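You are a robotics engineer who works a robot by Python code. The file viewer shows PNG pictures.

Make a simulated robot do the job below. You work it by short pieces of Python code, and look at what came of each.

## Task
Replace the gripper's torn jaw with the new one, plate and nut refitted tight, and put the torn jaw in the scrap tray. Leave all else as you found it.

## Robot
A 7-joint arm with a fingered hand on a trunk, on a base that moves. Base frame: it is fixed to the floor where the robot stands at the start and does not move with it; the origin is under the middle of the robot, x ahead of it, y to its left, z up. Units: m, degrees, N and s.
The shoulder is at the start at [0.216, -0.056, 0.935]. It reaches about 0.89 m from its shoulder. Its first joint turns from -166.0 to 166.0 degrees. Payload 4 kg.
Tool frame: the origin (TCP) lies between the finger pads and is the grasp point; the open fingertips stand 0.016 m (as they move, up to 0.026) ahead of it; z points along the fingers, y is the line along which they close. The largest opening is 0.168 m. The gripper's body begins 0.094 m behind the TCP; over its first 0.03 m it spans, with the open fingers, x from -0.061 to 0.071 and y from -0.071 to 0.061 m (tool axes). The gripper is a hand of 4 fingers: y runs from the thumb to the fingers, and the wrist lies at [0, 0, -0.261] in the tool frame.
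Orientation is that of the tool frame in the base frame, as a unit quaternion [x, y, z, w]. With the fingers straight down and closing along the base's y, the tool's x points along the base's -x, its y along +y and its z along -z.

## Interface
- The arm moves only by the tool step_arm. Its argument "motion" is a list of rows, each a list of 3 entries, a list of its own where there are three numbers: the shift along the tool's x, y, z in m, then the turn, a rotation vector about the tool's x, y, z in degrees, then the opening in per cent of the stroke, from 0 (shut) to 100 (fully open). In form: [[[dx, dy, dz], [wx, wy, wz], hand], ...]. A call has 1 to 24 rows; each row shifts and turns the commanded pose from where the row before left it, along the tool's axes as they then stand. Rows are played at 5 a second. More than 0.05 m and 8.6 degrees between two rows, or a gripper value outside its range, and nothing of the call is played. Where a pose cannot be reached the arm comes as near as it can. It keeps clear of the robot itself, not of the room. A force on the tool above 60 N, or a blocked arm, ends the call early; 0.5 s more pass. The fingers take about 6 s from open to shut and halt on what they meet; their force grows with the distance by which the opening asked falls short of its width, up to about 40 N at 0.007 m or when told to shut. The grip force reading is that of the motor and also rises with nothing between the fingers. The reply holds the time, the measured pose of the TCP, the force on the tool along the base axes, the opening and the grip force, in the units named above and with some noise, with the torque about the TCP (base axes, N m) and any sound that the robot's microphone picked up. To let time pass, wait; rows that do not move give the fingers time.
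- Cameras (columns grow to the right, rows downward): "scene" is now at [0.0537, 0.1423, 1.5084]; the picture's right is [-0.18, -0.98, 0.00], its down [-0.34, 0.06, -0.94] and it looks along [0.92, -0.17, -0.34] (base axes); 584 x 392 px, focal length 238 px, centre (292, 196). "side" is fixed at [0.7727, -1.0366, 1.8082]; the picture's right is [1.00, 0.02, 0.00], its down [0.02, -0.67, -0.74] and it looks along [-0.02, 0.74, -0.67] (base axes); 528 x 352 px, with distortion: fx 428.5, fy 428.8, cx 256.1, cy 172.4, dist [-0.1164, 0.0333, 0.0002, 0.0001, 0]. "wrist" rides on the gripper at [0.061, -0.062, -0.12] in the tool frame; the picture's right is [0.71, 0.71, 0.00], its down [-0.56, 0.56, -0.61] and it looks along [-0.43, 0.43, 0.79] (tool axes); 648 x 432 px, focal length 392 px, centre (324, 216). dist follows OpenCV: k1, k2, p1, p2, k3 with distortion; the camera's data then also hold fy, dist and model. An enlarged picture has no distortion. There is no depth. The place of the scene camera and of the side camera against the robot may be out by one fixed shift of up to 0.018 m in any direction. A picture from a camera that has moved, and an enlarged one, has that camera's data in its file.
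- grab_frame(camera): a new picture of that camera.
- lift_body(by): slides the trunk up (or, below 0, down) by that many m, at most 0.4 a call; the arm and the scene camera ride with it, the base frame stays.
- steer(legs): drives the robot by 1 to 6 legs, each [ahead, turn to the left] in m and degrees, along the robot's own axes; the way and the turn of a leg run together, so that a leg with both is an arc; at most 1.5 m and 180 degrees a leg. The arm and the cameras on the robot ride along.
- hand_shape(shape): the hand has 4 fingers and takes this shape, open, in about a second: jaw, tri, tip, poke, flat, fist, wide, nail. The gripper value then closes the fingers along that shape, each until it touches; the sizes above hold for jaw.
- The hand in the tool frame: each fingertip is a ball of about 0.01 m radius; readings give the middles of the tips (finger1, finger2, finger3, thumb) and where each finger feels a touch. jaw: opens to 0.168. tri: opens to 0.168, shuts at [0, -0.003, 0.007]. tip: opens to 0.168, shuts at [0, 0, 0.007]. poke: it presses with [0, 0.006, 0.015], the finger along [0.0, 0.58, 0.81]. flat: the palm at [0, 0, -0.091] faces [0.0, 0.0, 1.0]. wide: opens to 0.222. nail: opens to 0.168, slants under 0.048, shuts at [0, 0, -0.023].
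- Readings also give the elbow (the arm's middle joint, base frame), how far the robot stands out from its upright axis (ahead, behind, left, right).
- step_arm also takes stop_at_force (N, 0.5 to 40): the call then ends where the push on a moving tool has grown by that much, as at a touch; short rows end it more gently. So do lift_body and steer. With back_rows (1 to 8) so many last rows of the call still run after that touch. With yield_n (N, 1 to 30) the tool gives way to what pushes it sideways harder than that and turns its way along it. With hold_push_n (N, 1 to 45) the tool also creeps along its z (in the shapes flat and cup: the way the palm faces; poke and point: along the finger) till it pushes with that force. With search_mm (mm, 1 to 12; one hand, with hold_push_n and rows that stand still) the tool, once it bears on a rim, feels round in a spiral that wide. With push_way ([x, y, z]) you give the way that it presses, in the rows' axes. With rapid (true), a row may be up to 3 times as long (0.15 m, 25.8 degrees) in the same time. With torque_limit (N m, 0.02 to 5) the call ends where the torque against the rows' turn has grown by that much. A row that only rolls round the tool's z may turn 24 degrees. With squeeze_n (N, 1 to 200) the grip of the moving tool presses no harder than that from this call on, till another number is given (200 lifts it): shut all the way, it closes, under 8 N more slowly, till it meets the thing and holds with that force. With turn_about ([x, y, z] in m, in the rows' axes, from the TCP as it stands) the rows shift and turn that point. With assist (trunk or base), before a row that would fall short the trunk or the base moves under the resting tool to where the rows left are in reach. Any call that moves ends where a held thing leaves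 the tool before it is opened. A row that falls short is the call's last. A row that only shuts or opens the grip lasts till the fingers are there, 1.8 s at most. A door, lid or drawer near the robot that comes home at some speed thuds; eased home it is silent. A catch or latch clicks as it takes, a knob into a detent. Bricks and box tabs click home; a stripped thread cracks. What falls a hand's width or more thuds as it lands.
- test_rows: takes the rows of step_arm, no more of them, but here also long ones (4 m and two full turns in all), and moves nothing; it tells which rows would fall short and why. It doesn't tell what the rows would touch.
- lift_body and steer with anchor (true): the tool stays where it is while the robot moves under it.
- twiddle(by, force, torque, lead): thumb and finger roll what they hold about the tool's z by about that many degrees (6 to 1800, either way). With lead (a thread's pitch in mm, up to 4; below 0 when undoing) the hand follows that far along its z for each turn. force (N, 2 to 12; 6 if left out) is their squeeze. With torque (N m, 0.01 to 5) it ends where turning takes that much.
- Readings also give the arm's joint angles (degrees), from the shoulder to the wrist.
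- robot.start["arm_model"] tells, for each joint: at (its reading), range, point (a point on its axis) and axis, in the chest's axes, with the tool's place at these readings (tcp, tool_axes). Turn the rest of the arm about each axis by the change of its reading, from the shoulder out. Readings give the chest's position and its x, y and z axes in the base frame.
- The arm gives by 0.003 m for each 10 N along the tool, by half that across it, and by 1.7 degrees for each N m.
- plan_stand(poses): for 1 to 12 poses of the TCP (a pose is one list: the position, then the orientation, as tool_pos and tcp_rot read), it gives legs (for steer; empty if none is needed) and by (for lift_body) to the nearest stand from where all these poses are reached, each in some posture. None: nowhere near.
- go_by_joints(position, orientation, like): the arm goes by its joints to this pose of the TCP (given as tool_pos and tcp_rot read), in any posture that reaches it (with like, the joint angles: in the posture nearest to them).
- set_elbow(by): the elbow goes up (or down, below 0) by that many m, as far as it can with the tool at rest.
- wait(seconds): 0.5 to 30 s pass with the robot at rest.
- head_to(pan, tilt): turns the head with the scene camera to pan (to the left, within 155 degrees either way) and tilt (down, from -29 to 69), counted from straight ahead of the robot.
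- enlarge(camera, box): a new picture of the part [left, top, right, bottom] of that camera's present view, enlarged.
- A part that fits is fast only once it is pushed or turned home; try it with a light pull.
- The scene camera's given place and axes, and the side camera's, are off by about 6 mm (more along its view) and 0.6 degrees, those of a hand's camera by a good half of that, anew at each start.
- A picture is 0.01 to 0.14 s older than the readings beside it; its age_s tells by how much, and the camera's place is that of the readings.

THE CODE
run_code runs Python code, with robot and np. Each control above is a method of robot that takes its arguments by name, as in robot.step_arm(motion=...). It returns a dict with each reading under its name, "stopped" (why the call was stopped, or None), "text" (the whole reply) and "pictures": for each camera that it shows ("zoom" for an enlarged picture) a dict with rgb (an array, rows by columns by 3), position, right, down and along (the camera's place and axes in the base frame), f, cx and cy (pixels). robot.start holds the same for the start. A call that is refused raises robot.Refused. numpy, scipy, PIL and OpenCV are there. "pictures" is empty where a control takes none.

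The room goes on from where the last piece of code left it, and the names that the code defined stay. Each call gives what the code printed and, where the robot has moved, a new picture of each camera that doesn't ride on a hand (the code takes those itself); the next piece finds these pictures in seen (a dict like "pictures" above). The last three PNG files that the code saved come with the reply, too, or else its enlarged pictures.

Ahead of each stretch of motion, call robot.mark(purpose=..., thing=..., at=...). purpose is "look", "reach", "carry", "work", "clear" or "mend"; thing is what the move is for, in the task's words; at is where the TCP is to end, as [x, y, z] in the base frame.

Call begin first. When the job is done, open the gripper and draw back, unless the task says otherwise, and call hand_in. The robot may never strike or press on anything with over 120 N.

Request:
begin()

```text
The code runs in /workdir/runs/start0.
t: 0.0
tool_pos: [0.4543, -0.052, 1.1662]
tcp_rot: [0.001, 1.0, 0.0, 0.0]
force: [-0.1, -0.2, -0.4]
moment: [0.01, 0.01, 0.0]
width: 0.168
grasp_force: 0.0
shape: jaw
fingertips: [[0.093, 0.0002, 0.0079], [-0.0002, 0.0927, 0.007], [-0.0929, 0.0004, 0.0068], [0.0, -0.0931, 0.007]]
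joint angles: [19.5, -20.5, -10.0, 76.3, 0.0, 113.7, -89.0]
elbow: [0.2057, -0.0577, 1.2795]
trunk travel left (down, up): [-0.499, 0.091]
robot x, y, heading: [-0.0004, 0.0003, -0.0]
stands out: [0.559, 0.255, 0.267, 0.267]
chest position: [0.0006, 0.0, 1.0148]
chest axes: [[1.0, 0.0, 0.0], [0.0, 1.0, 0.0], [0.0, 0.0, 1.0]]
head pan, tilt: [-10.3, 20.2]
at 0 s; pictures: scene, side
```

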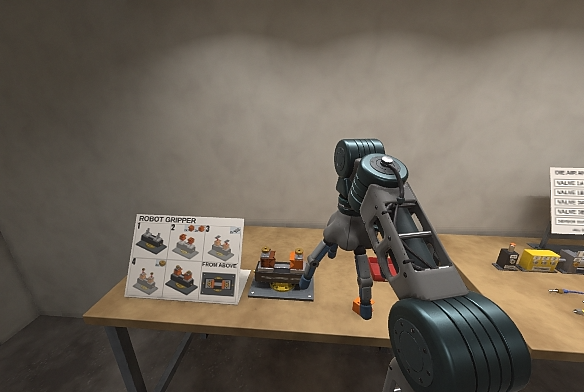

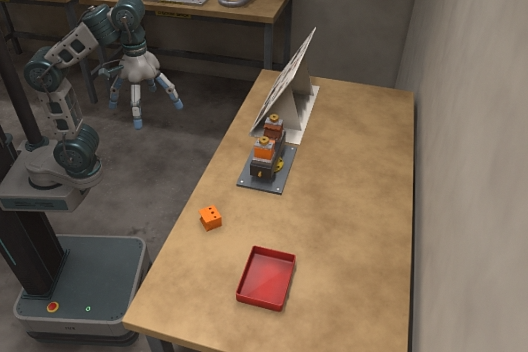

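```python
from PIL import Image
import json
def save(p,name):
    Image.fromarray(np.asarray(p['rgb']).astype(np.uint8)).save(name)
def zoom(cam,box,name):
    r=robot.enlarge(camera=cam,box=box)
    p=r['pictures']['zoom']; save(p,name)
    print(name,p['rgb'].shape,{k:v for k,v in p.items() if k!='rgb'})
    return p
z1=zoom('scene',[120,205,250,310],'a.png')
z2=zoom('scene',[240,240,330,305],'b.png')
z3=zoom('side',[220,105,320,200],'c.png')
print({k:v for k,v in robot.start.items() if k not in('pictures',)})
```

```text
a.png (392, 584, 3) {'position': array([0.0537, 0.1423, 1.5084]), 'right': array([-0.1796, -0.9837,  0.    ]), 'down': array([-0.3392,  0.0619, -0.9387]), 'along': array([ 0.9234, -0.1686, -0.3448]), 'f': 890.2, 'cx': 691.5, 'cy': -33.6, 'age_s': 0.024}
b.png (392, 584, 3) {'position': array([0.0537, 0.1423, 1.5084]), 'right': array([-0.1796, -0.9837,  0.    ]), 'down': array([-0.3392,  0.0619, -0.9387]), 'along': array([ 0.9234, -0.1686, -0.3448]), 'f': 1438.0, 'cx': 334.2, 'cy': -265.4, 'age_s': 0.024}
c.png (354, 528, 3) {'position': array([ 0.7727, -1.0366,  1.8082]), 'right': array([0.9997, 0.023 , 0.    ]), 'down': array([ 0.0154, -0.669 , -0.7431]), 'along': array([-0.0171,  0.7429, -0.6691]), 'f': 1589.7, 'cx': 211.9, 'cy': 251.3, 'age_s': 0.054}
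{'stopped': None, 'text': 't: 0.0\ntool_pos: [0.4543, -0.052, 1.1662]\ntcp_rot: [0.001, 1.0, 0.0, 0.0]\nforce: [-0.1, -0.2, -0.4]\nmoment: [0.01, 0.01, 0.0]\nwidth: 0.168\ngrasp_force: 0.0\nshape: jaw\nfingertips: [[0.093, 0.0002, 0.0079], [-0.0002, 0.0927, 0.007], [-0.0929, 0.0004, 0.0068], [0.0, -0.0931, 0.007]]\njoint angles: [19.5, -20.5, -10.0, 76.3, 0.0, 113.7, -89.0]\nelbow: [0.2057, -0.0577, 1.2795]\ntrunk travel left (down, up): [-0.499, 0.091]\nrobot x, y, heading: [-0.0004, 0.0003, -0.0]\nstands out: [0.559, 0.255, 0.267, 0.267]\nchest position: [0.0006, 0.0, 1.0148]\nchest axes: [[1.0, 0.0, 0.0], [0.0, 1.0, 0.0], [0.0, 0.0, 1.0]]\nhead pan, tilt: [-10.3, 20.2]', 't': 0.0, 'tool_pos': [0.4543, -0.052, 1.1662], 'tcp_rot': [0.001, 1.0, 0.0, 0.0], 'force': [-0.1, -0.2, -0.4], 'moment': [0.01, 0.01, 0.0], 'width': 0.168, 'grasp_force': 0.0, 'shape': 'jaw', 'fingertips': [[0.093, 0.0002, 0.0079], [-0.0002, 0.0927, 0.007], [-0.0929, 0.0004, 0.0068], [0.0, -0.0931, 0.007]], 'joint angles': [19.5, -20.5, -10.0, 76.3, 0.0, 113.7, -89.0], 'elbow': [0.2057, -0.0577, 1.2795], 'trunk travel left (down, up)': [-0.499, 0.091], 'robot x, y, heading': [-0.0004, 0.0003, -0.0], 'stands out': [0.559, 0.255, 0.267, 0.267], 'chest position': [0.0006, 0.0, 1.0148], 'chest axes': [[1.0, 0.0, 0.0], [0.0, 1.0, 0.0], [0.0, 0.0, 1.0]], 'head pan, tilt': [-10.3, 20.2], 'arm_model': {'at': [19.54, -20.52, -9.99, 76.28, -0.01, 113.71, -89.02], 'range': [[-164.0, 164.0], [-135.0, 135.0], [-84.0, 118.0], [2.0, 147.0], [-84.0, 84.0], [-115.0, 115.0], [-172.0, 172.0]], 'point': [[0.06, 0.0, -0.1597], [0.2164, -0.0555, -0.0797], [0.2164, -0.0556, 0.0001], [0.2063, -0.0557, 0.2646], [0.3855, -0.0527, 0.3826], [0.454, -0.0515, 0.4127], [0.4541, -0.0515, 0.3427]], 'axis': [[0.0, 0.0, -1.0], [0.0, 0.0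, -1.0], [-0.0171, 0.9999, 0.0], [-0.0171, 0.9999, 0.0], [0.4021, 0.0069, -0.9156], [-0.0172, 0.9999, 0.0], [0.0001, 0.0, -1.0]], 'slides': [False, False, False, False, False, False, False], 'tcp': [0.4541, -0.0515, 0.1519], 'tool_axes': [[-1.0, -0.0001, -0.0001], [-0.0001, 1.0, 0.0], [0.0001, 0.0, -1.0]]}}
at 0 s; pictures: a.png, b.png, c.png
```

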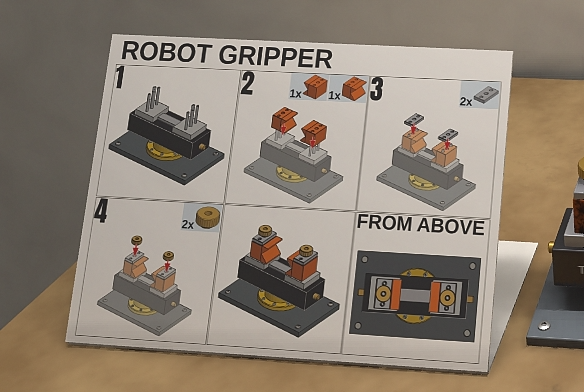

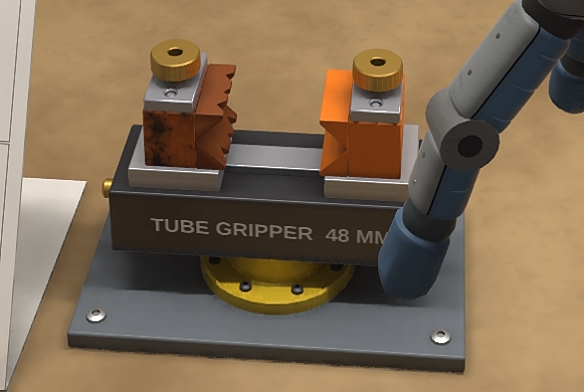

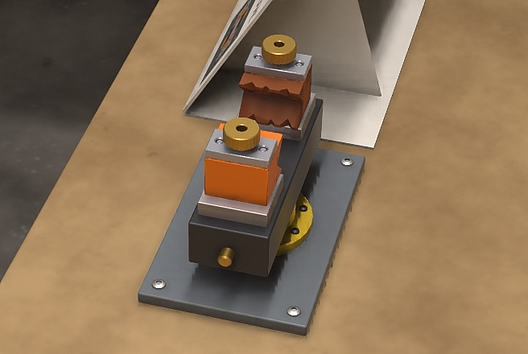

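```python
z4=zoom('scene',[130,220,205,262],'a.png')
z5=zoom('scene',[160,255,240,300],'b.png')
z6=zoom('side',[180,197,240,237],'c.png')
```

```text
a.png (392, 584, 3) {'position': array([0.0537, 0.1423, 1.5084]), 'right': array([-0.1796, -0.9837,  0.    ]), 'down': array([-0.3392,  0.0619, -0.9387]), 'along': array([ 0.9234, -0.1686, -0.3448]), 'f': 1856.7, 'cx': 1261.4, 'cy': -154.4, 'age_s': 0.024}
b.png (392, 584, 3) {'position': array([0.0537, 0.1423, 1.5084]), 'right': array([-0.1796, -0.9837,  0.    ]), 'down': array([-0.3392,  0.0619, -0.9387]), 'along': array([ 0.9234, -0.1686, -0.3448]), 'f': 1740.6, 'cx': 963.6, 'cy': -398.9, 'age_s': 0.024}
c.png (354, 528, 3) {'position': array([ 0.7727, -1.0366,  1.8082]), 'right': array([0.9997, 0.023 , 0.    ]), 'down': array([ 0.0154, -0.669 , -0.7431]), 'along': array([-0.0171,  0.7429, -0.6691]), 'f': 3741.9, 'cx': 668.7, 'cy': -213.8, 'age_s': 0.054}
at 0 s; pictures: a.png, b.png, c.png
```

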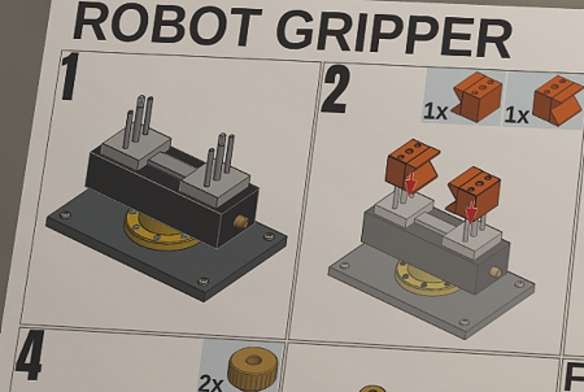

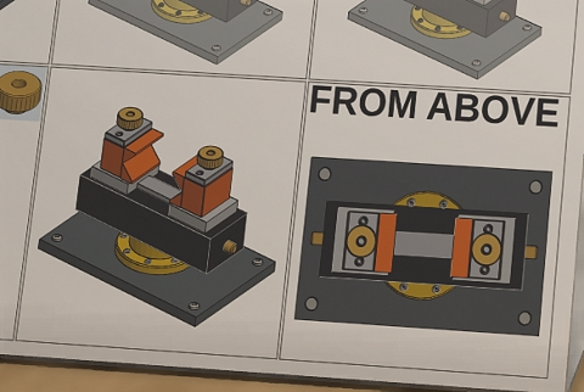

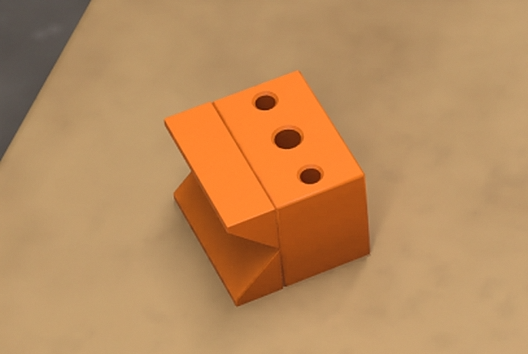

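```python
z7=zoom('scene',[250,243,310,283],'a.png')
z8=zoom('side',[238,108,304,168],'b.png')
z9=zoom('scene',[335,280,395,320],'c.png')
```

```text
a.png (392, 584, 3) {'position': array([0.0537, 0.1423, 1.5084]), 'right': array([-0.1796, -0.9837,  0.    ]), 'down': array([-0.3392,  0.0619, -0.9387]), 'along': array([ 0.9234, -0.1686, -0.3448]), 'f': 2320.8, 'cx': 408.8, 'cy': -456.1, 'age_s': 0.024}
b.png (354, 528, 3) {'position': array([ 0.7727, -1.0366,  1.8082]), 'right': array([0.9997, 0.023 , 0.    ]), 'down': array([ 0.0154, -0.669 , -0.7431]), 'along': array([-0.0171,  0.7429, -0.6691]), 'f': 2517.2, 'cx': 176.0, 'cy': 379.6, 'age_s': 0.054}
c.png (392, 584, 3) {'position': array([0.0537, 0.1423, 1.5084]), 'right': array([-0.1796, -0.9837,  0.    ]), 'down': array([-0.3392,  0.0619, -0.9387]), 'along': array([ 0.9234, -0.1686, -0.3448]), 'f': 2320.8, 'cx': -418.5, 'cy': -816.3, 'age_s': 0.024}
at 0 s; pictures: a.png, b.png, c.png
```

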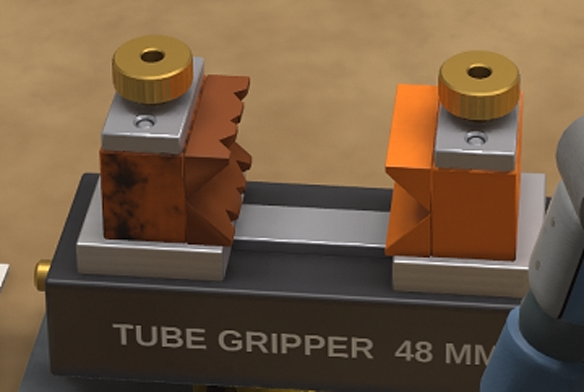

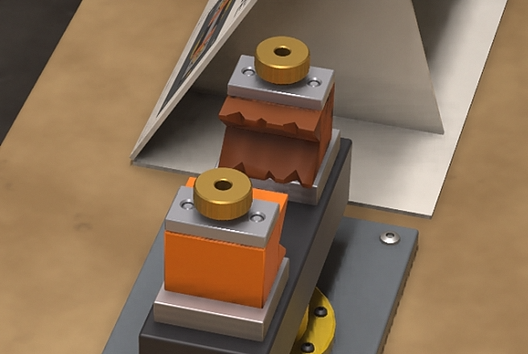

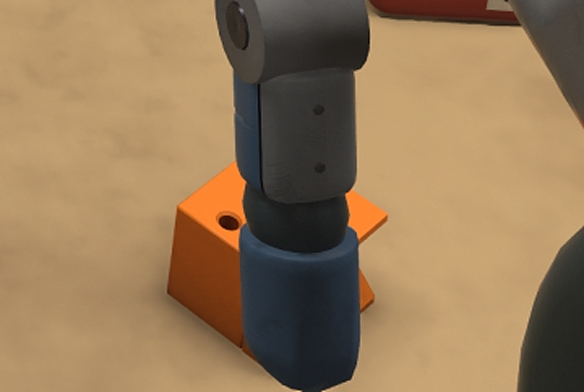

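```python
def ray(p,u,v):
    d=np.array(p['along'])+np.array(p['right'])*(u-p['cx'])/p['f']+np.array(p['down'])*(v-p['cy'])/p['f']
    return np.array(p['position'],float),d/np.linalg.norm(d)
def tri(*obs):
    A=np.zeros((3,3));b=np.zeros(3);rs=[]
    for p,u,v in obs:
        o,d=ray(p,u,v);M=np.eye(3)-np.outer(d,d);A+=M;b+=M@o;rs.append((o,M))
    x=np.linalg.solve(A,b)
    return x,[float(np.linalg.norm(M@(x-o))) for o,M in rs]
def onz(p,u,v,z):
    o,d=ray(p,u,v);return o+d*(z-o[2])/d[2]
def proj(p,X):
    d=np.array(X)-np.array(p['position']);z=d@np.array(p['along'])
    return np.array([p['cx']+p['f']*(d@np.array(p['right']))/z,p['cy']+p['f']*(d@np.array(p['down']))/z])
np.set_printoptions(precision=4,suppress=True)
print('nutL',tri((z7,152.5,56),(z8,283,51)))
print('nutR',tri((z7,479.5,71.5),(z8,223,185)))
print('dowel L near',tri((z7,145,122),(z8,246,69)))
print('dowel R near',tri((z7,477,139),(z8,186,205)))
print('screw near right',tri((z2,441,336),(z3,159,284)))
print('base corner near right',tri((z2,465,360),(z3,138,293)))
print('new jaw corner top',tri((z9,177,206),(z6,298,71)))
print('new jaw hole',tri((z9,229,221),(z6,265,101)))
print('new jaw tip corner',tri((z9,387,215),(z6,226,227)))
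w=robot.grab_frame(camera='wrist')['pictures']['wrist'];save(w,'a.png');print({k:v for k,v in w.items() if k!='rgb'})
z10=zoom('side',[215,230,325,320],'b.png')
z11=zoom('scene',[350,240,440,300],'c.png')
```

```text
nutL (array([0.8059, 0.101 , 1.0278]), [0.0024267731734678036, 0.002426773173467902])
nutR (array([ 0.7746, -0.0176,  1.027 ]), [0.0026651405248459847, 0.0026651405248460528])
dowel L near (array([0.7862, 0.1057, 1.0125]), [0.0025835613777245876, 0.002583561377724853])
dowel R near (array([ 0.756 , -0.0131,  1.0106]), [0.0029628354000211018, 0.002962835400020905])
screw near right (array([ 0.7066, -0.0433,  0.8781]), [0.0030963920179309856, 0.0030963920179309236])
base corner near right (array([ 0.6888, -0.0529,  0.8757]), [0.0026166581478043547, 0.0026166581478042988])
new jaw corner top (array([ 0.6314, -0.1732,  0.9029]), [0.003171777439502729, 0.0031717774395029225])
new jaw hole (array([ 0.6218, -0.1876,  0.9032]), [0.003008456115140322, 0.003008456115140376])
new jaw tip corner (array([ 0.615 , -0.2424,  0.9026]), [0.00314377014534834, 0.0031437701453482327])
{'position': array([ 0.3932, -0.1128,  1.2868]), 'right': array([-0.7061,  0.7081,  0.0001]), 'down': array([0.5583, 0.5565, 0.6154]), 'along': array([ 0.4357,  0.4345, -0.7882]), 'f': 391.5, 'cx': 324.0, 'cy': 216.0, 'age_s': 0.032}
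b.png (354, 528, 3) {'position': array([ 0.7727, -1.0366,  1.8082]), 'right': array([0.9997, 0.023 , 0.    ]), 'down': array([ 0.0154, -0.669 , -0.7431]), 'along': array([-0.0171,  0.7429, -0.6691]), 'f': 1644.9, 'cx': 209.4, 'cy': -221.6, 'age_s': 0.054}
c.png (392, 584, 3) {'position': array([0.0537, 0.1423, 1.5084]), 'right': array([-0.1796, -0.9837,  0.    ]), 'down': array([-0.3392,  0.0619, -0.9387]), 'along': array([ 0.9234, -0.1686, -0.3448]), 'f': 1547.2, 'cx': -376.4, 'cy': -284.2, 'age_s': 0.024}
at 0 s; pictures: a.png, b.png, c.png
```

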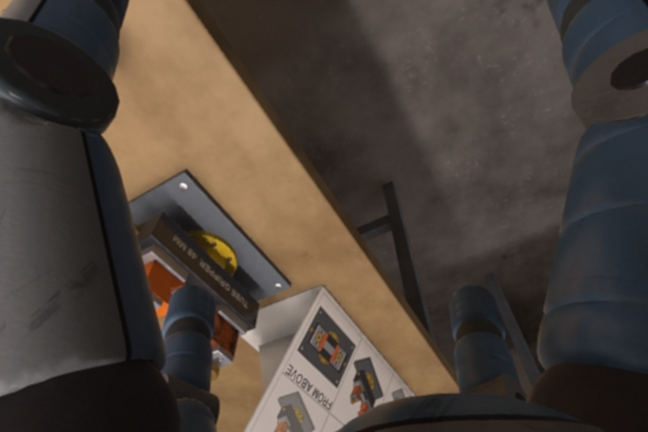

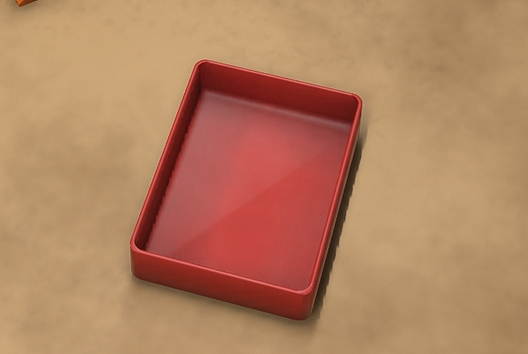

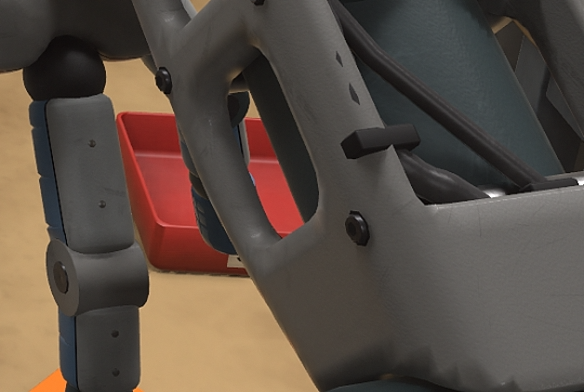

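```python
z12=zoom('side',[215,15,375,155],'a.png')
z13=zoom('side',[100,40,440,352],'b.png')
z14=zoom('scene',[60,190,360,390],'c.png')
```

```text
a.png (354, 528, 3) {'position': array([ 0.7727, -1.0366,  1.8082]), 'right': array([0.9997, 0.023 , 0.    ]), 'down': array([ 0.0154, -0.669 , -0.7431]), 'along': array([-0.0171,  0.7429, -0.6691]), 'f': 1054.6, 'cx': 165.4, 'cy': 396.8, 'age_s': 0.054}
b.png (354, 528, 3) {'position': array([ 0.7727, -1.0366,  1.8082]), 'right': array([0.9997, 0.023 , 0.    ]), 'down': array([ 0.0154, -0.669 , -0.7431]), 'along': array([-0.0171,  0.7429, -0.6691]), 'f': 468.9, 'cx': 247.6, 'cy': 149.5, 'age_s': 0.054}
c.png (392, 584, 3) {'position': array([0.0537, 0.1423, 1.5084]), 'right': array([-0.1796, -0.9837,  0.    ]), 'down': array([-0.3392,  0.0619, -0.9387]), 'along': array([ 0.9234, -0.1686, -0.3448]), 'f': 464.2, 'cx': 451.6, 'cy': 13.0, 'age_s': 0.024}
at 0 s; pictures: a.png, b.png, c.png
```

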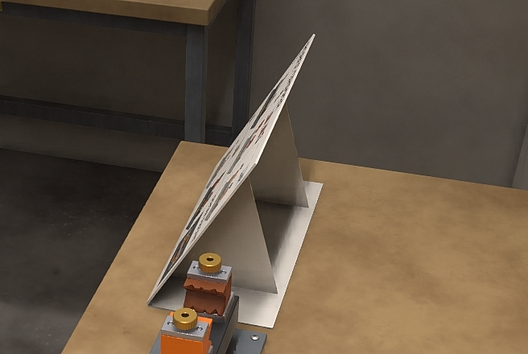

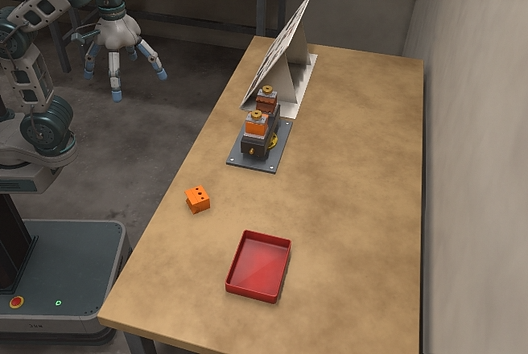

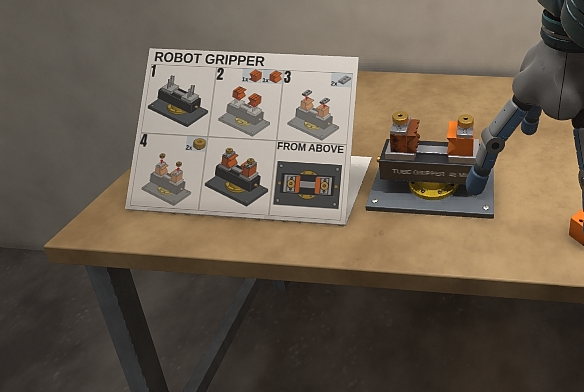

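```python
print('card TR',tri((z1,515,50),(z12,257,163)))
print('card TL',tri((z1,112,34),(z12,314,34)))
print('card BR',tri((z1,490,373),(z12,148,303)))
print('table corner L',tri((z14,45,247),(z12,181,141)))
zt=0.865
print('table corner R',onz(z13,98,316,zt), 'far',onz(z13,423,59,zt))
print('edge',onz(z14,580,287,zt))
for uv in [(201,60),(362,95),(310,294),(130,248)]: print('tray rim',onz(z10,*uv,zt+0.035))
print('tray corner',tri((z10,358,96),(z11,120,113)))
print('new jaw bottom',tri((z9,373,299),(z6,237,305)))
print('baseplate', onz(z2,69,335,0.876),onz(z2,465,360,0.876),onz(z3,306,325,0.876),onz(z3,364,155,0.876),onz(z3,138,293,0.876))
print('new jaw top',[onz(z6,*uv,0.903) for uv in [(298,71),(364,175),(277,209),(226,227),(164,120),(213,102)]])
print('holes',[onz(z6,*uv,0.903) for uv in [(265,101),(287.5,138),(311,175)]])
print('plate L top corners',[onz(z8,*uv,1.0135) for uv in [(227,84),(322,101),(335,70),(242,54)]])
print('plate L top corners scene',[onz(z7,*uv,1.0135) for uv in [(102,134),(181,138),(204,59)]])
print('jaw R',tri((z7,516,171),(z8,165,231)),tri((z7,515,260),(z8,165,291)),tri((z7,516,155),(z8,166,219)))
```

```text
card TR (array([0.8628, 0.1697, 1.1289]), [0.00170585076613856, 0.0017058507661385479])
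card TL (array([0.9682, 0.571 , 1.1305]), [0.0029030820270390173, 0.0029030820270388724])
card BR (array([0.7187, 0.2097, 0.8718]), [0.0006392243806443542, 0.000639224380644621])
table corner L (array([0.7618, 0.7058, 0.8695]), [0.001884240525606433, 0.0018842405256067512])
table corner R [ 0.4385 -0.5331  0.865 ] far [1.4077 0.5435 0.865 ]
edge [ 0.5358 -0.147   0.865 ]
tray rim [ 0.7504 -0.3201  0.9   ]
tray rim [ 0.8606 -0.3474  0.9   ]
tray rim [ 0.8219 -0.4983  0.9   ]
tray rim [ 0.7099 -0.469   0.9   ]
tray corner (array([ 0.8599, -0.3452,  0.8992]), [0.002740343444208495, 0.002740343444208711])
new jaw bottom (array([ 0.6158, -0.2426,  0.8646]), [0.003280278458360485, 0.003280278458360562])
baseplate [0.7532 0.1755 0.876 ] [ 0.6916 -0.0518  0.876 ] [ 0.8294 -0.0916  0.876 ] [0.8886 0.1369 0.876 ] [ 0.6872 -0.0561  0.876 ]
new jaw top [array([ 0.6293, -0.1763,  0.903 ]), array([ 0.6552, -0.2221,  0.903 ]), array([ 0.6284, -0.2374,  0.903 ]), array([ 0.6129, -0.2454,  0.903 ]), array([ 0.5874, -0.1994,  0.903 ]), array([ 0.6026, -0.191 ,  0.903 ])]
holes [array([ 0.6197, -0.1901,  0.903 ]), array([ 0.6288, -0.2065,  0.903 ]), array([ 0.638 , -0.2225,  0.903 ])]
plate L top corners [array([0.7745, 0.086 , 1.0135]), array([0.8258, 0.0715, 1.0135]), array([0.8334, 0.1005, 1.0135]), array([0.7826, 0.1146, 1.0135])]
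plate L top corners scene [array([0.7839, 0.1229, 1.0135]), array([0.7762, 0.0948, 1.0135]), array([0.8267, 0.0814, 1.0135])]
jaw R (array([ 0.7454, -0.0253,  1.0028]), [0.00276414903006975, 0.0027641490300695376]) (array([ 0.7456, -0.0258,  0.9635]), [0.0031253730505135823, 0.0031253730505138217]) (array([ 0.7457, -0.0249,  1.0099]), [0.0023288979925250356, 0.0023288979925249783])
at 0 s; pictures: none, as the robot has not moved
```

```python
from scipy.spatial.transform import Rotation as Rot
import cv2
def Rof(r): return Rot.from_quat(r['tcp_rot']).as_matrix()
def tipsW(r): return np.array(r['tool_pos'])+np.array(r['fingertips'])@Rof(r).T
def overlay(p,pts,name,rad=None,scale=2):
    im=cv2.resize(np.ascontiguousarray(p['rgb']).astype(np.uint8),None,fx=scale,fy=scale,interpolation=cv2.INTER_CUBIC)
    for X in pts:
        uv=proj(p,X)*scale
        z=(np.array(X)-p['position'])@p['along']
        c=(int(round(uv[0])),int(round(uv[1])))
        cv2.drawMarker(im,c,(0,255,0),cv2.MARKER_CROSS,9,1)
        if rad: cv2.circle(im,c,int(rad*p['f']/z*scale),(0,255,0),1)
    Image.fromarray(im).save(name)
r0=robot.start
h1=zoom('side',[85,40,200,135],'a.png');overlay(h1,tipsW(r0),'a.png',0.01)
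h2=zoom('scene',[285,205,410,325],'b.png');overlay(h2,tipsW(r0),'b.png',0.01)
overlay(w,tipsW(r0),'c.png',0.01)
def Rdown(yaw): return Rot.from_euler('z',yaw,degrees=True).as_matrix()@np.diag([-1.,1,-1])
def Q(yaw): return list(Rot.from_matrix(Rdown(yaw)).as_quat())
poses=[[0.806,0.101,1.0]+Q(-14.8),[0.806,0.101,1.12]+Q(-14.8),[0.62,-0.21,0.89]+Q(30),[0.62,-0.21,1.0]+Q(30),[0.786,-0.409,0.9]+Q(-14.8),[0.786,-0.409,1.0]+Q(-14.8),[0.78,-0.17,0.88]+Q(-14.8)]
print(robot.plan_stand(poses=[[float(x) for x in p] for p in poses])['text'])
```

```text
a.png (354, 528, 3) {'position': array([ 0.7727, -1.0366,  1.8082]), 'right': array([0.9997, 0.023 , 0.    ]), 'down': array([ 0.0154, -0.669 , -0.7431]), 'along': array([-0.0171,  0.7429, -0.6691]), 'f': 1535.3, 'cx': 680.4, 'cy': 488.4, 'age_s': 0.054}
b.png (392, 584, 3) {'position': array([0.0537, 0.1423, 1.5084]), 'right': array([-0.1796, -0.9837,  0.    ]), 'down': array([-0.3392,  0.0619, -0.9387]), 'along': array([ 0.9234, -0.1686, -0.3448]), 'f': 778.9, 'cx': 110.7, 'cy': -29.4, 'age_s': 0.024}
legs: [[0.0, -14.0], [0.3092, 0.0], [0.0, 14.0]]
by: 0.0
at 0 s; pictures: scene, side, a.png, b.png, c.png
```

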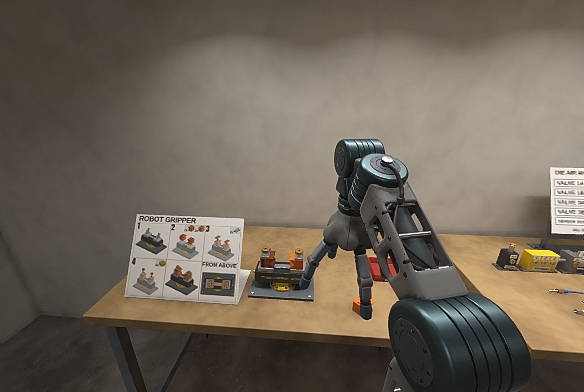

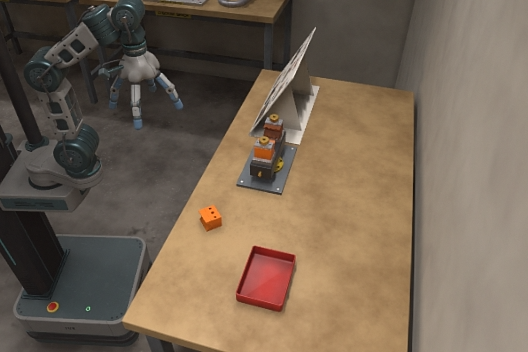

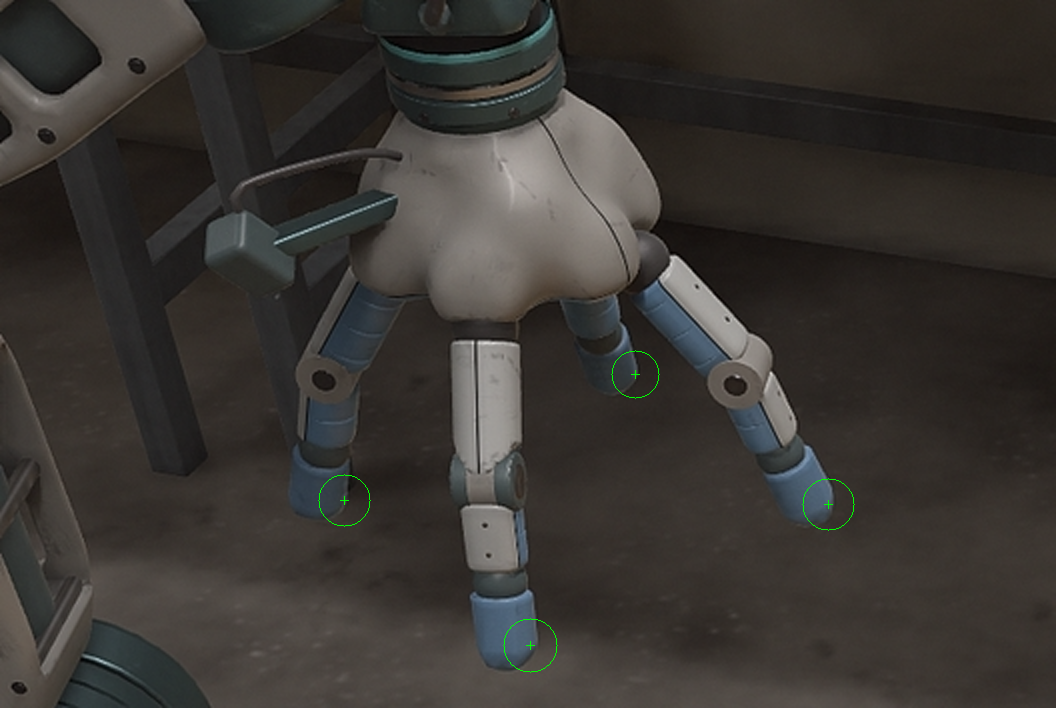

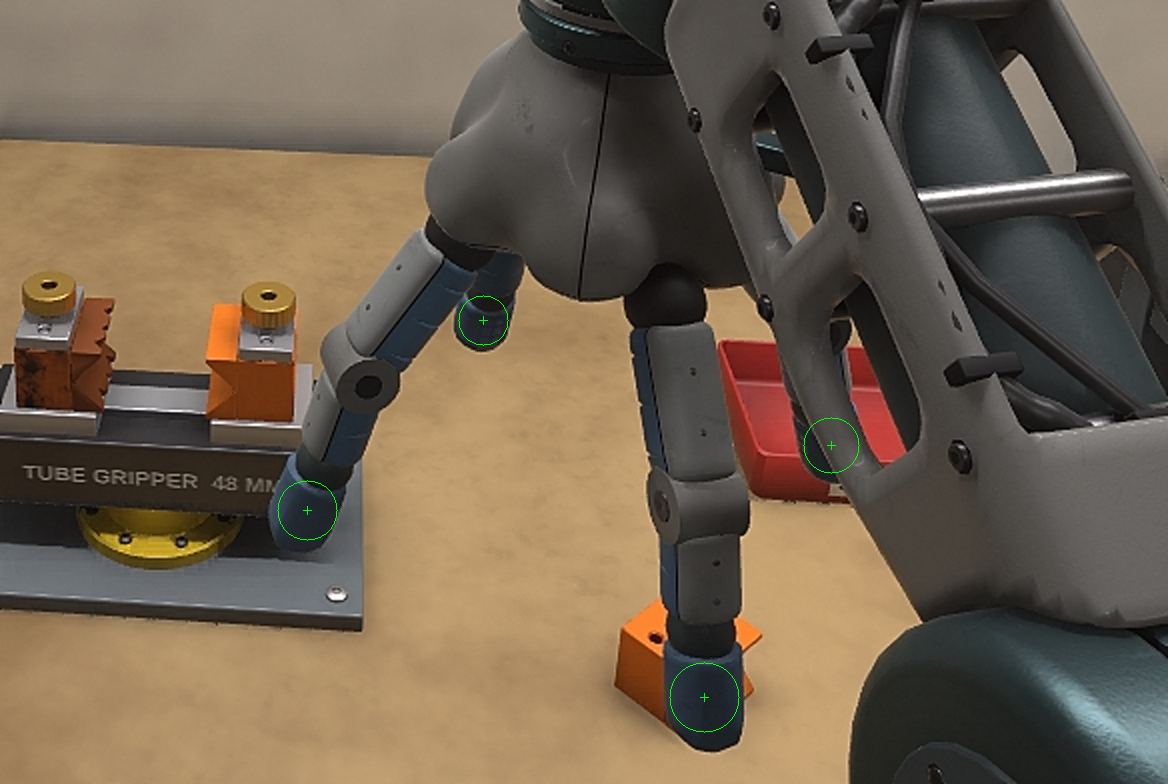

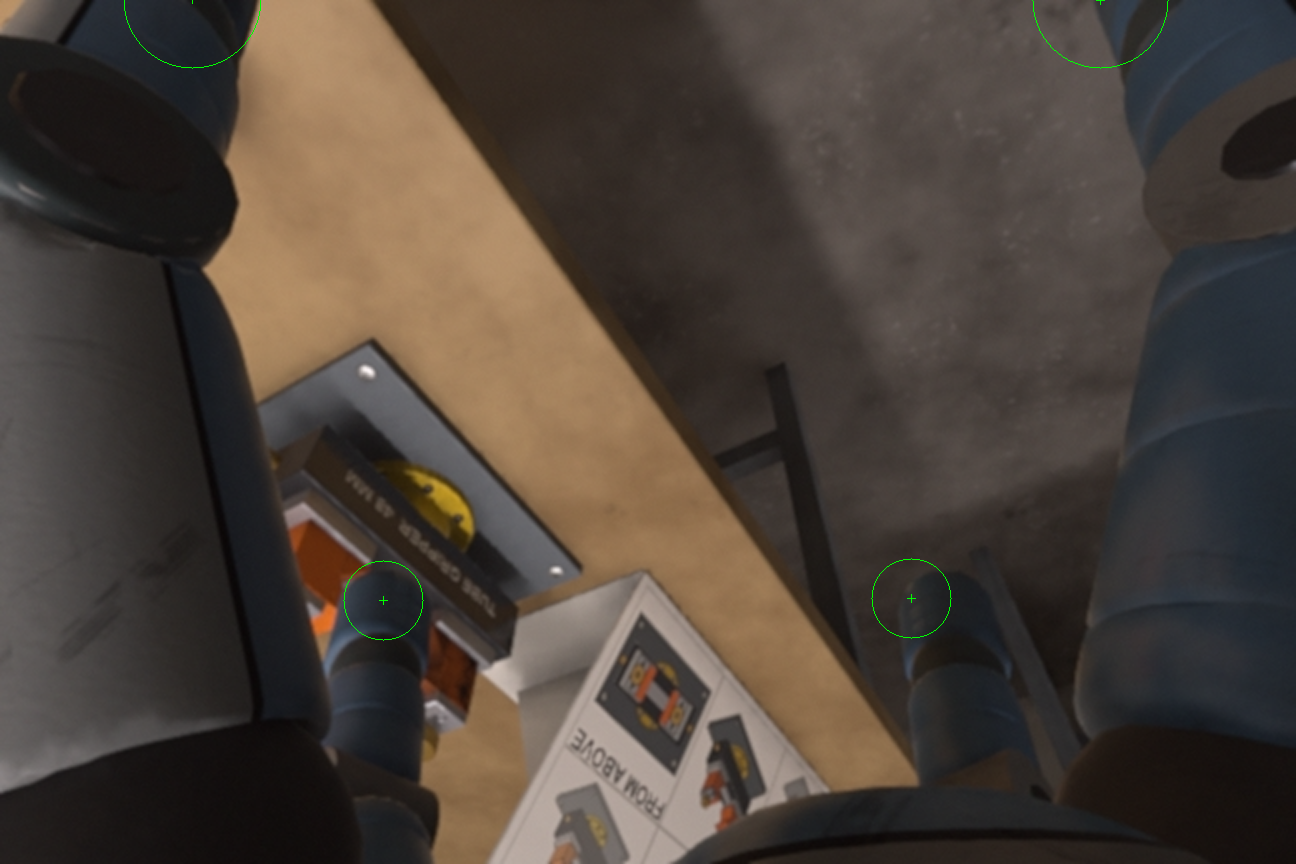

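```python
from scipy.optimize import least_squares
AM=robot.start['arm_model']
def fk(q):
    R=np.eye(3);t=np.zeros(3)
    for i in range(7):
        a=np.array(AM['axis'][i]);a=a/np.linalg.norm(a);p=np.array(AM['point'][i])
        Ri=Rot.from_rotvec(a*np.radians(q[i]-AM['at'][i])).as_matrix()
        t=t+R@(p-Ri@p);R=R@Ri
    return R@np.array(AM['tcp'])+t,R@np.array(AM['tool_axes']).T
rg=np.array(AM['range'])
def ik(P,Rm,base,q0=None):
    x,y,h,zc=base;Rb=Rot.from_euler('z',h,degrees=True).as_matrix()
    Pc=Rb.T@(np.array(P)-[x,y,zc]);Rc=Rb.T@Rm
    q0=np.array(AM['at']) if q0 is None else q0
    def f(q):
        p,R=fk(q);return np.r_[(p-Pc)*1000,Rot.from_matrix(R@Rc.T).as_rotvec()*300,(q-q0)*0.005]
    s=least_squares(f,np.clip(q0,rg[:,0]+.1,rg[:,1]-.1),bounds=(rg[:,0],rg[:,1]))
    return s.x,np.linalg.norm(s.fun[:6])
T=[([0.816,0.101,1.0],-14.8),([0.816,0.101,1.13],-14.8),([0.63,-0.21,0.89],30),([0.63,-0.21,1.08],30),([0.796,-0.409,0.9],-14.8),([0.796,-0.409,1.05],-14.8),([0.79,-0.17,0.88],-14.8),([0.79,-0.17,1.1],-14.8)]
for base in [(0.25,-0.033,-15,1.09),(0.27,-0.035,-15,1.075)]:
    print(base)
    for P,yw in T:
        q,e=ik(P,Rdown(yw),base);print(P,yw,np.round(q),round(e,2))
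h3=zoom('side',[0,110,180,350],'a.png')
```

```text
(0.25, -0.033, -15, 1.09)
[0.816, 0.101, 1.0] -14.8 [ -7. -34.  16.  96.   0.  68. -49.] 0.0
[0.816, 0.101, 1.13] -14.8 [-12. -28.  13.  74.  -0.  93. -50.] 0.0
[0.63, -0.21, 0.89] 30 [  37.  -43.   -4.  146.   -0.   38. -128.] 0.0
[0.63, -0.21, 1.08] 30 [  33.  -38.  -24.  122.    0.   82. -130.] 0.0
[0.796, -0.409, 0.9] -14.8 [  33.  -16.   36.   86.   -0.   58. -107.] 0.0
[0.796, -0.409, 1.05] -14.8 [  31.  -13.   28.   68.    0.   84. -108.] 0.0
[0.79, -0.17, 0.88] -14.8 [ 20. -30.  20. 117.  -0.  43. -80.] 0.0
[0.79, -0.17, 1.1] -14.8 [ 15. -23.   3.  91.   0.  85. -82.] 0.0
(0.27, -0.035, -15, 1.075)
[0.816, 0.101, 1.0] -14.8 [ -8. -35.  11.  99.   0.  70. -47.] 0.0
[0.816, 0.101, 1.13] -14.8 [-13. -28.   9.  76.  -0.  95. -49.] 0.0
[0.63, -0.21, 0.89] 30 [  42.  -52.   -9.  147.   -0.   42. -125.] 0.0
[0.63, -0.21, 1.08] 30 [  34.  -38.  -28.  122.    0.   86. -130.] 0.0
[0.796, -0.409, 0.9] -14.8 [  35.  -17.   31.   91.   -0.   58. -108.] 0.0
[0.796, -0.409, 1.05] -14.8 [  32.  -13.   24.   71.    0.   85. -109.] 0.0
[0.79, -0.17, 0.88] -14.8 [ 20. -30.  14. 121.  -0.  44. -80.] 0.0
[0.79, -0.17, 1.1] -14.8 [ 15. -23.  -1.  93.   0.  87. -82.] 0.0
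a.png (354, 528, 3) {'position': array([ 0.7727, -1.0366,  1.8082]), 'right': array([0.9997, 0.023 , 0.    ]), 'down': array([ 0.0154, -0.669 , -0.7431]), 'along': array([-0.0171,  0.7429, -0.6691]), 'f': 598.7, 'cx': 408.1, 'cy': 91.0, 'age_s': 0.054}
at 0 s; pictures: a.png
```

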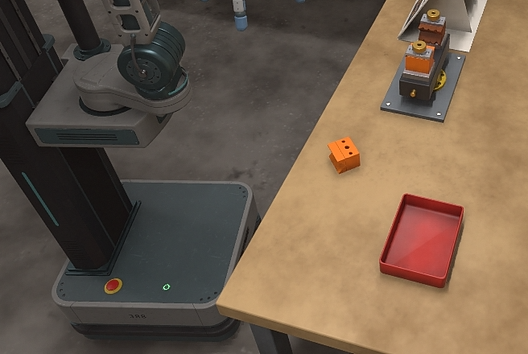

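```python
robot.mark(purpose='reach',thing='nut of the torn jaw',at=[0.665,-0.198,1.226])
r=robot.lift_body(by=0.06);print(r['stopped'])
r=robot.steer(legs=[[0.24,-15]]);print(r['text'])
robot.mark(purpose='look',thing='gripper and new jaw',at=list(r['tool_pos']))
r=robot.head_to(pan=-5,tilt=50);print(r['text'])
cur=r
def wrist(name=None):
    g=robot.grab_frame(camera='wrist');p=g['pictures']['wrist']
    p['tool_pos']=np.array(cur['tool_pos']);p['R']=Rof(cur)
    if name: Image.fromarray(cv2.resize(np.ascontiguousarray(p['rgb']).astype(np.uint8),None,fx=2,fy=2,interpolation=cv2.INTER_CUBIC)).save(name)
    return p
w1=wrist('a.png')
print(robot.grab_frame(camera='wrist')['text'])
```

```text
None
t: 3.3
tool_pos: [0.6671, -0.2032, 1.2256]
tcp_rot: [0.134, 0.991, -0.001, 0.0]
force: [-1.0, 0.0, 0.3]
moment: [0.0, 0.04, 0.03]
width: 0.168
grasp_force: 0.0
shape: jaw
fingertips: [[0.093, 0.0002, 0.0079], [-0.0002, 0.0927, 0.007], [-0.0929, 0.0004, 0.0068], [0.0, -0.0931, 0.007]]
joint angles: [19.6, -20.7, -10.0, 76.3, 0.0, 113.7, -88.9]
elbow: [0.4257, -0.1427, 1.3398]
trunk travel left (down, up): [-0.559, 0.031]
robot x, y, heading: [0.2432, -0.0327, -15.2]
stands out: [0.56, 0.255, 0.267, 0.267]
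chest position: [0.2436, -0.0334, 1.0738]
chest axes: [[0.964, -0.266, -0.0005], [0.266, 0.964, 0.0001], [0.0004, -0.0002, 1.0]]
head pan, tilt: [-10.3, 20.2]
t: 4.7
tool_pos: [0.6663, -0.2032, 1.2259]
tcp_rot: [0.135, 0.991, -0.001, 0.0]
force: [-0.3, 0.8, -0.5]
moment: [0.01, 0.0, -0.01]
width: 0.168
grasp_force: 0.0
shape: jaw
fingertips: [[0.093, 0.0002, 0.0079], [-0.0002, 0.0927, 0.007], [-0.0929, 0.0004, 0.0068], [0.0, -0.0931, 0.007]]
joint angles: [19.6, -20.7, -10.0, 76.3, 0.0, 113.7, -88.9]
elbow: [0.4245, -0.1408, 1.3393]
trunk travel left (down, up): [-0.559, 0.031]
robot x, y, heading: [0.2429, -0.0327, -15.3]
stands out: [0.559, 0.255, 0.267, 0.267]
chest position: [0.2431, -0.0326, 1.075]
chest axes: [[0.9638, -0.2666, 0.0], [0.2666, 0.9638, 0.0], [0.0, 0.0, 1.0]]
head pan, tilt: [-5.1, 50.1]
taken
at 5 s; pictures: scene, side, a.png
```

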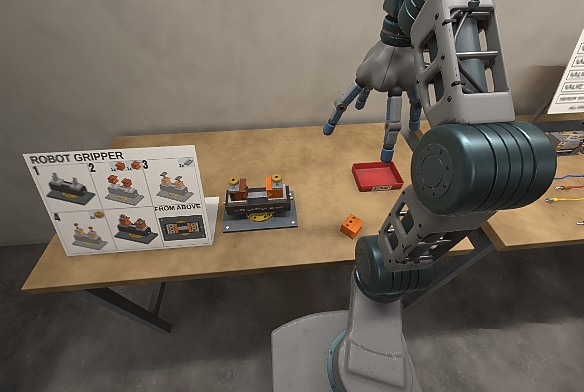

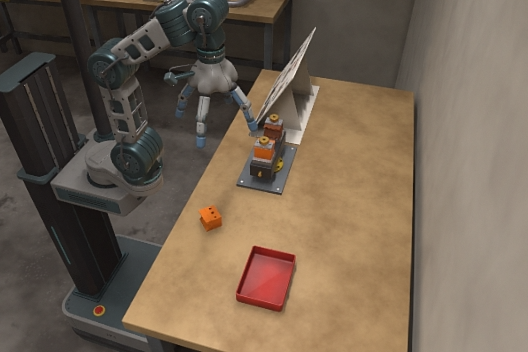

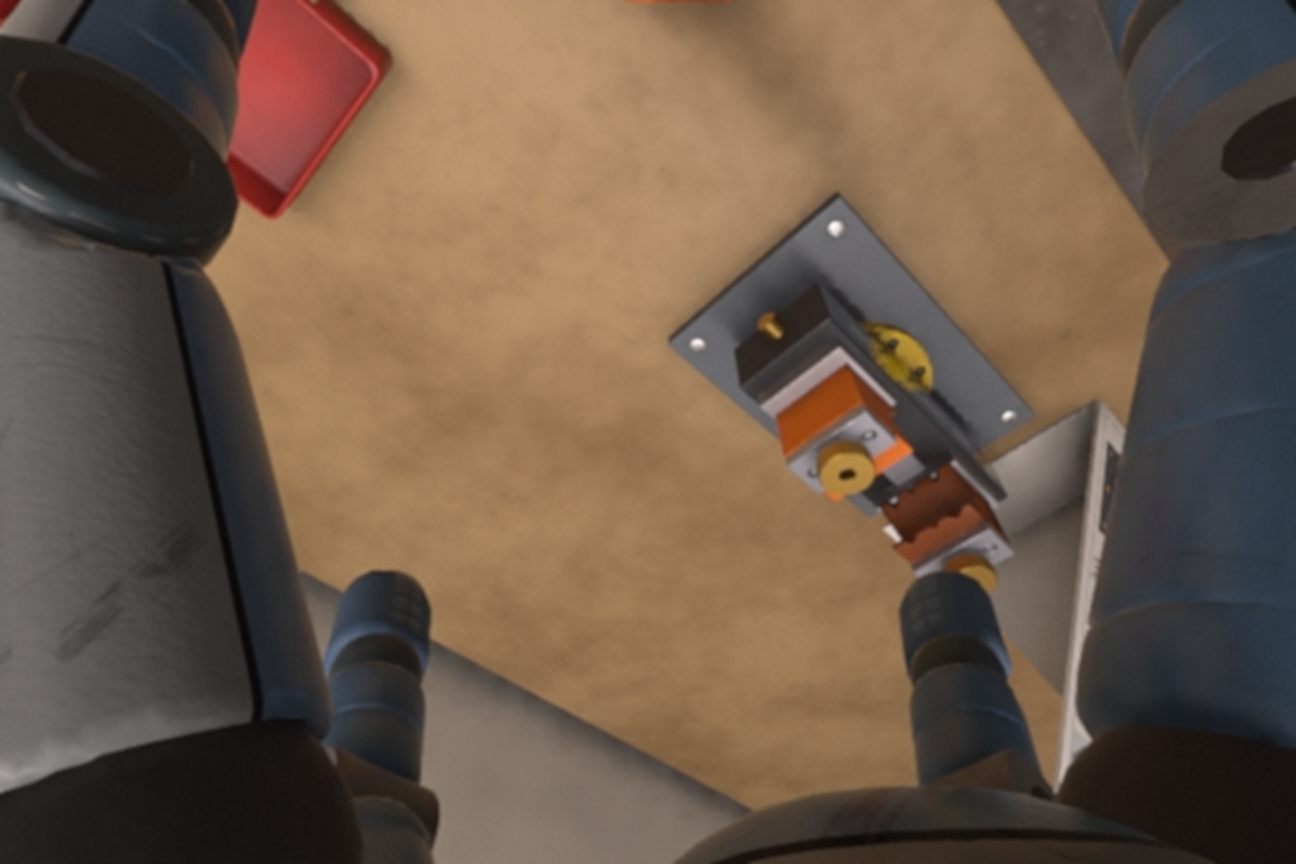

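```python
def zoom(cam,box,name=None,scale=2):
    r=robot.enlarge(camera=cam,box=[float(b) for b in box])
    p=r['pictures']['zoom'];p['cam']=cam;p['tool_pos']=np.array(cur['tool_pos']);p['R']=Rof(cur)
    if name: Image.fromarray(cv2.resize(np.ascontiguousarray(p['rgb']).astype(np.uint8),None,fx=scale,fy=scale,interpolation=cv2.INTER_CUBIC)).save(name)
    return p
s1=zoom('scene',[210,168,310,236],'a.png')
s2=zoom('scene',[322,205,382,245],'b.png')
w1z=zoom('wrist',[300,85,570,305],'c.png')
print({k:v for k,v in s1.items() if k!='rgb'})
```

```text
{'position': array([0.3147, 0.1081, 1.5133]), 'right': array([-0.3511, -0.9364,  0.    ]), 'down': array([-0.7181,  0.2692, -0.6417]), 'along': array([ 0.6008, -0.2253, -0.767 ]), 'f': 1374.6, 'cx': 476.5, 'cy': 161.4, 'age_s': 0.035, 'cam': 'scene', 'tool_pos': array([ 0.6663, -0.2032,  1.2259]), 'R': array([[-0.9636,  0.2675, -0.0003],
       [ 0.2675,  0.9636, -0.002 ],
       [-0.0003, -0.002 , -1.    ]])}
at 5 s; pictures: a.png, b.png, c.png
```

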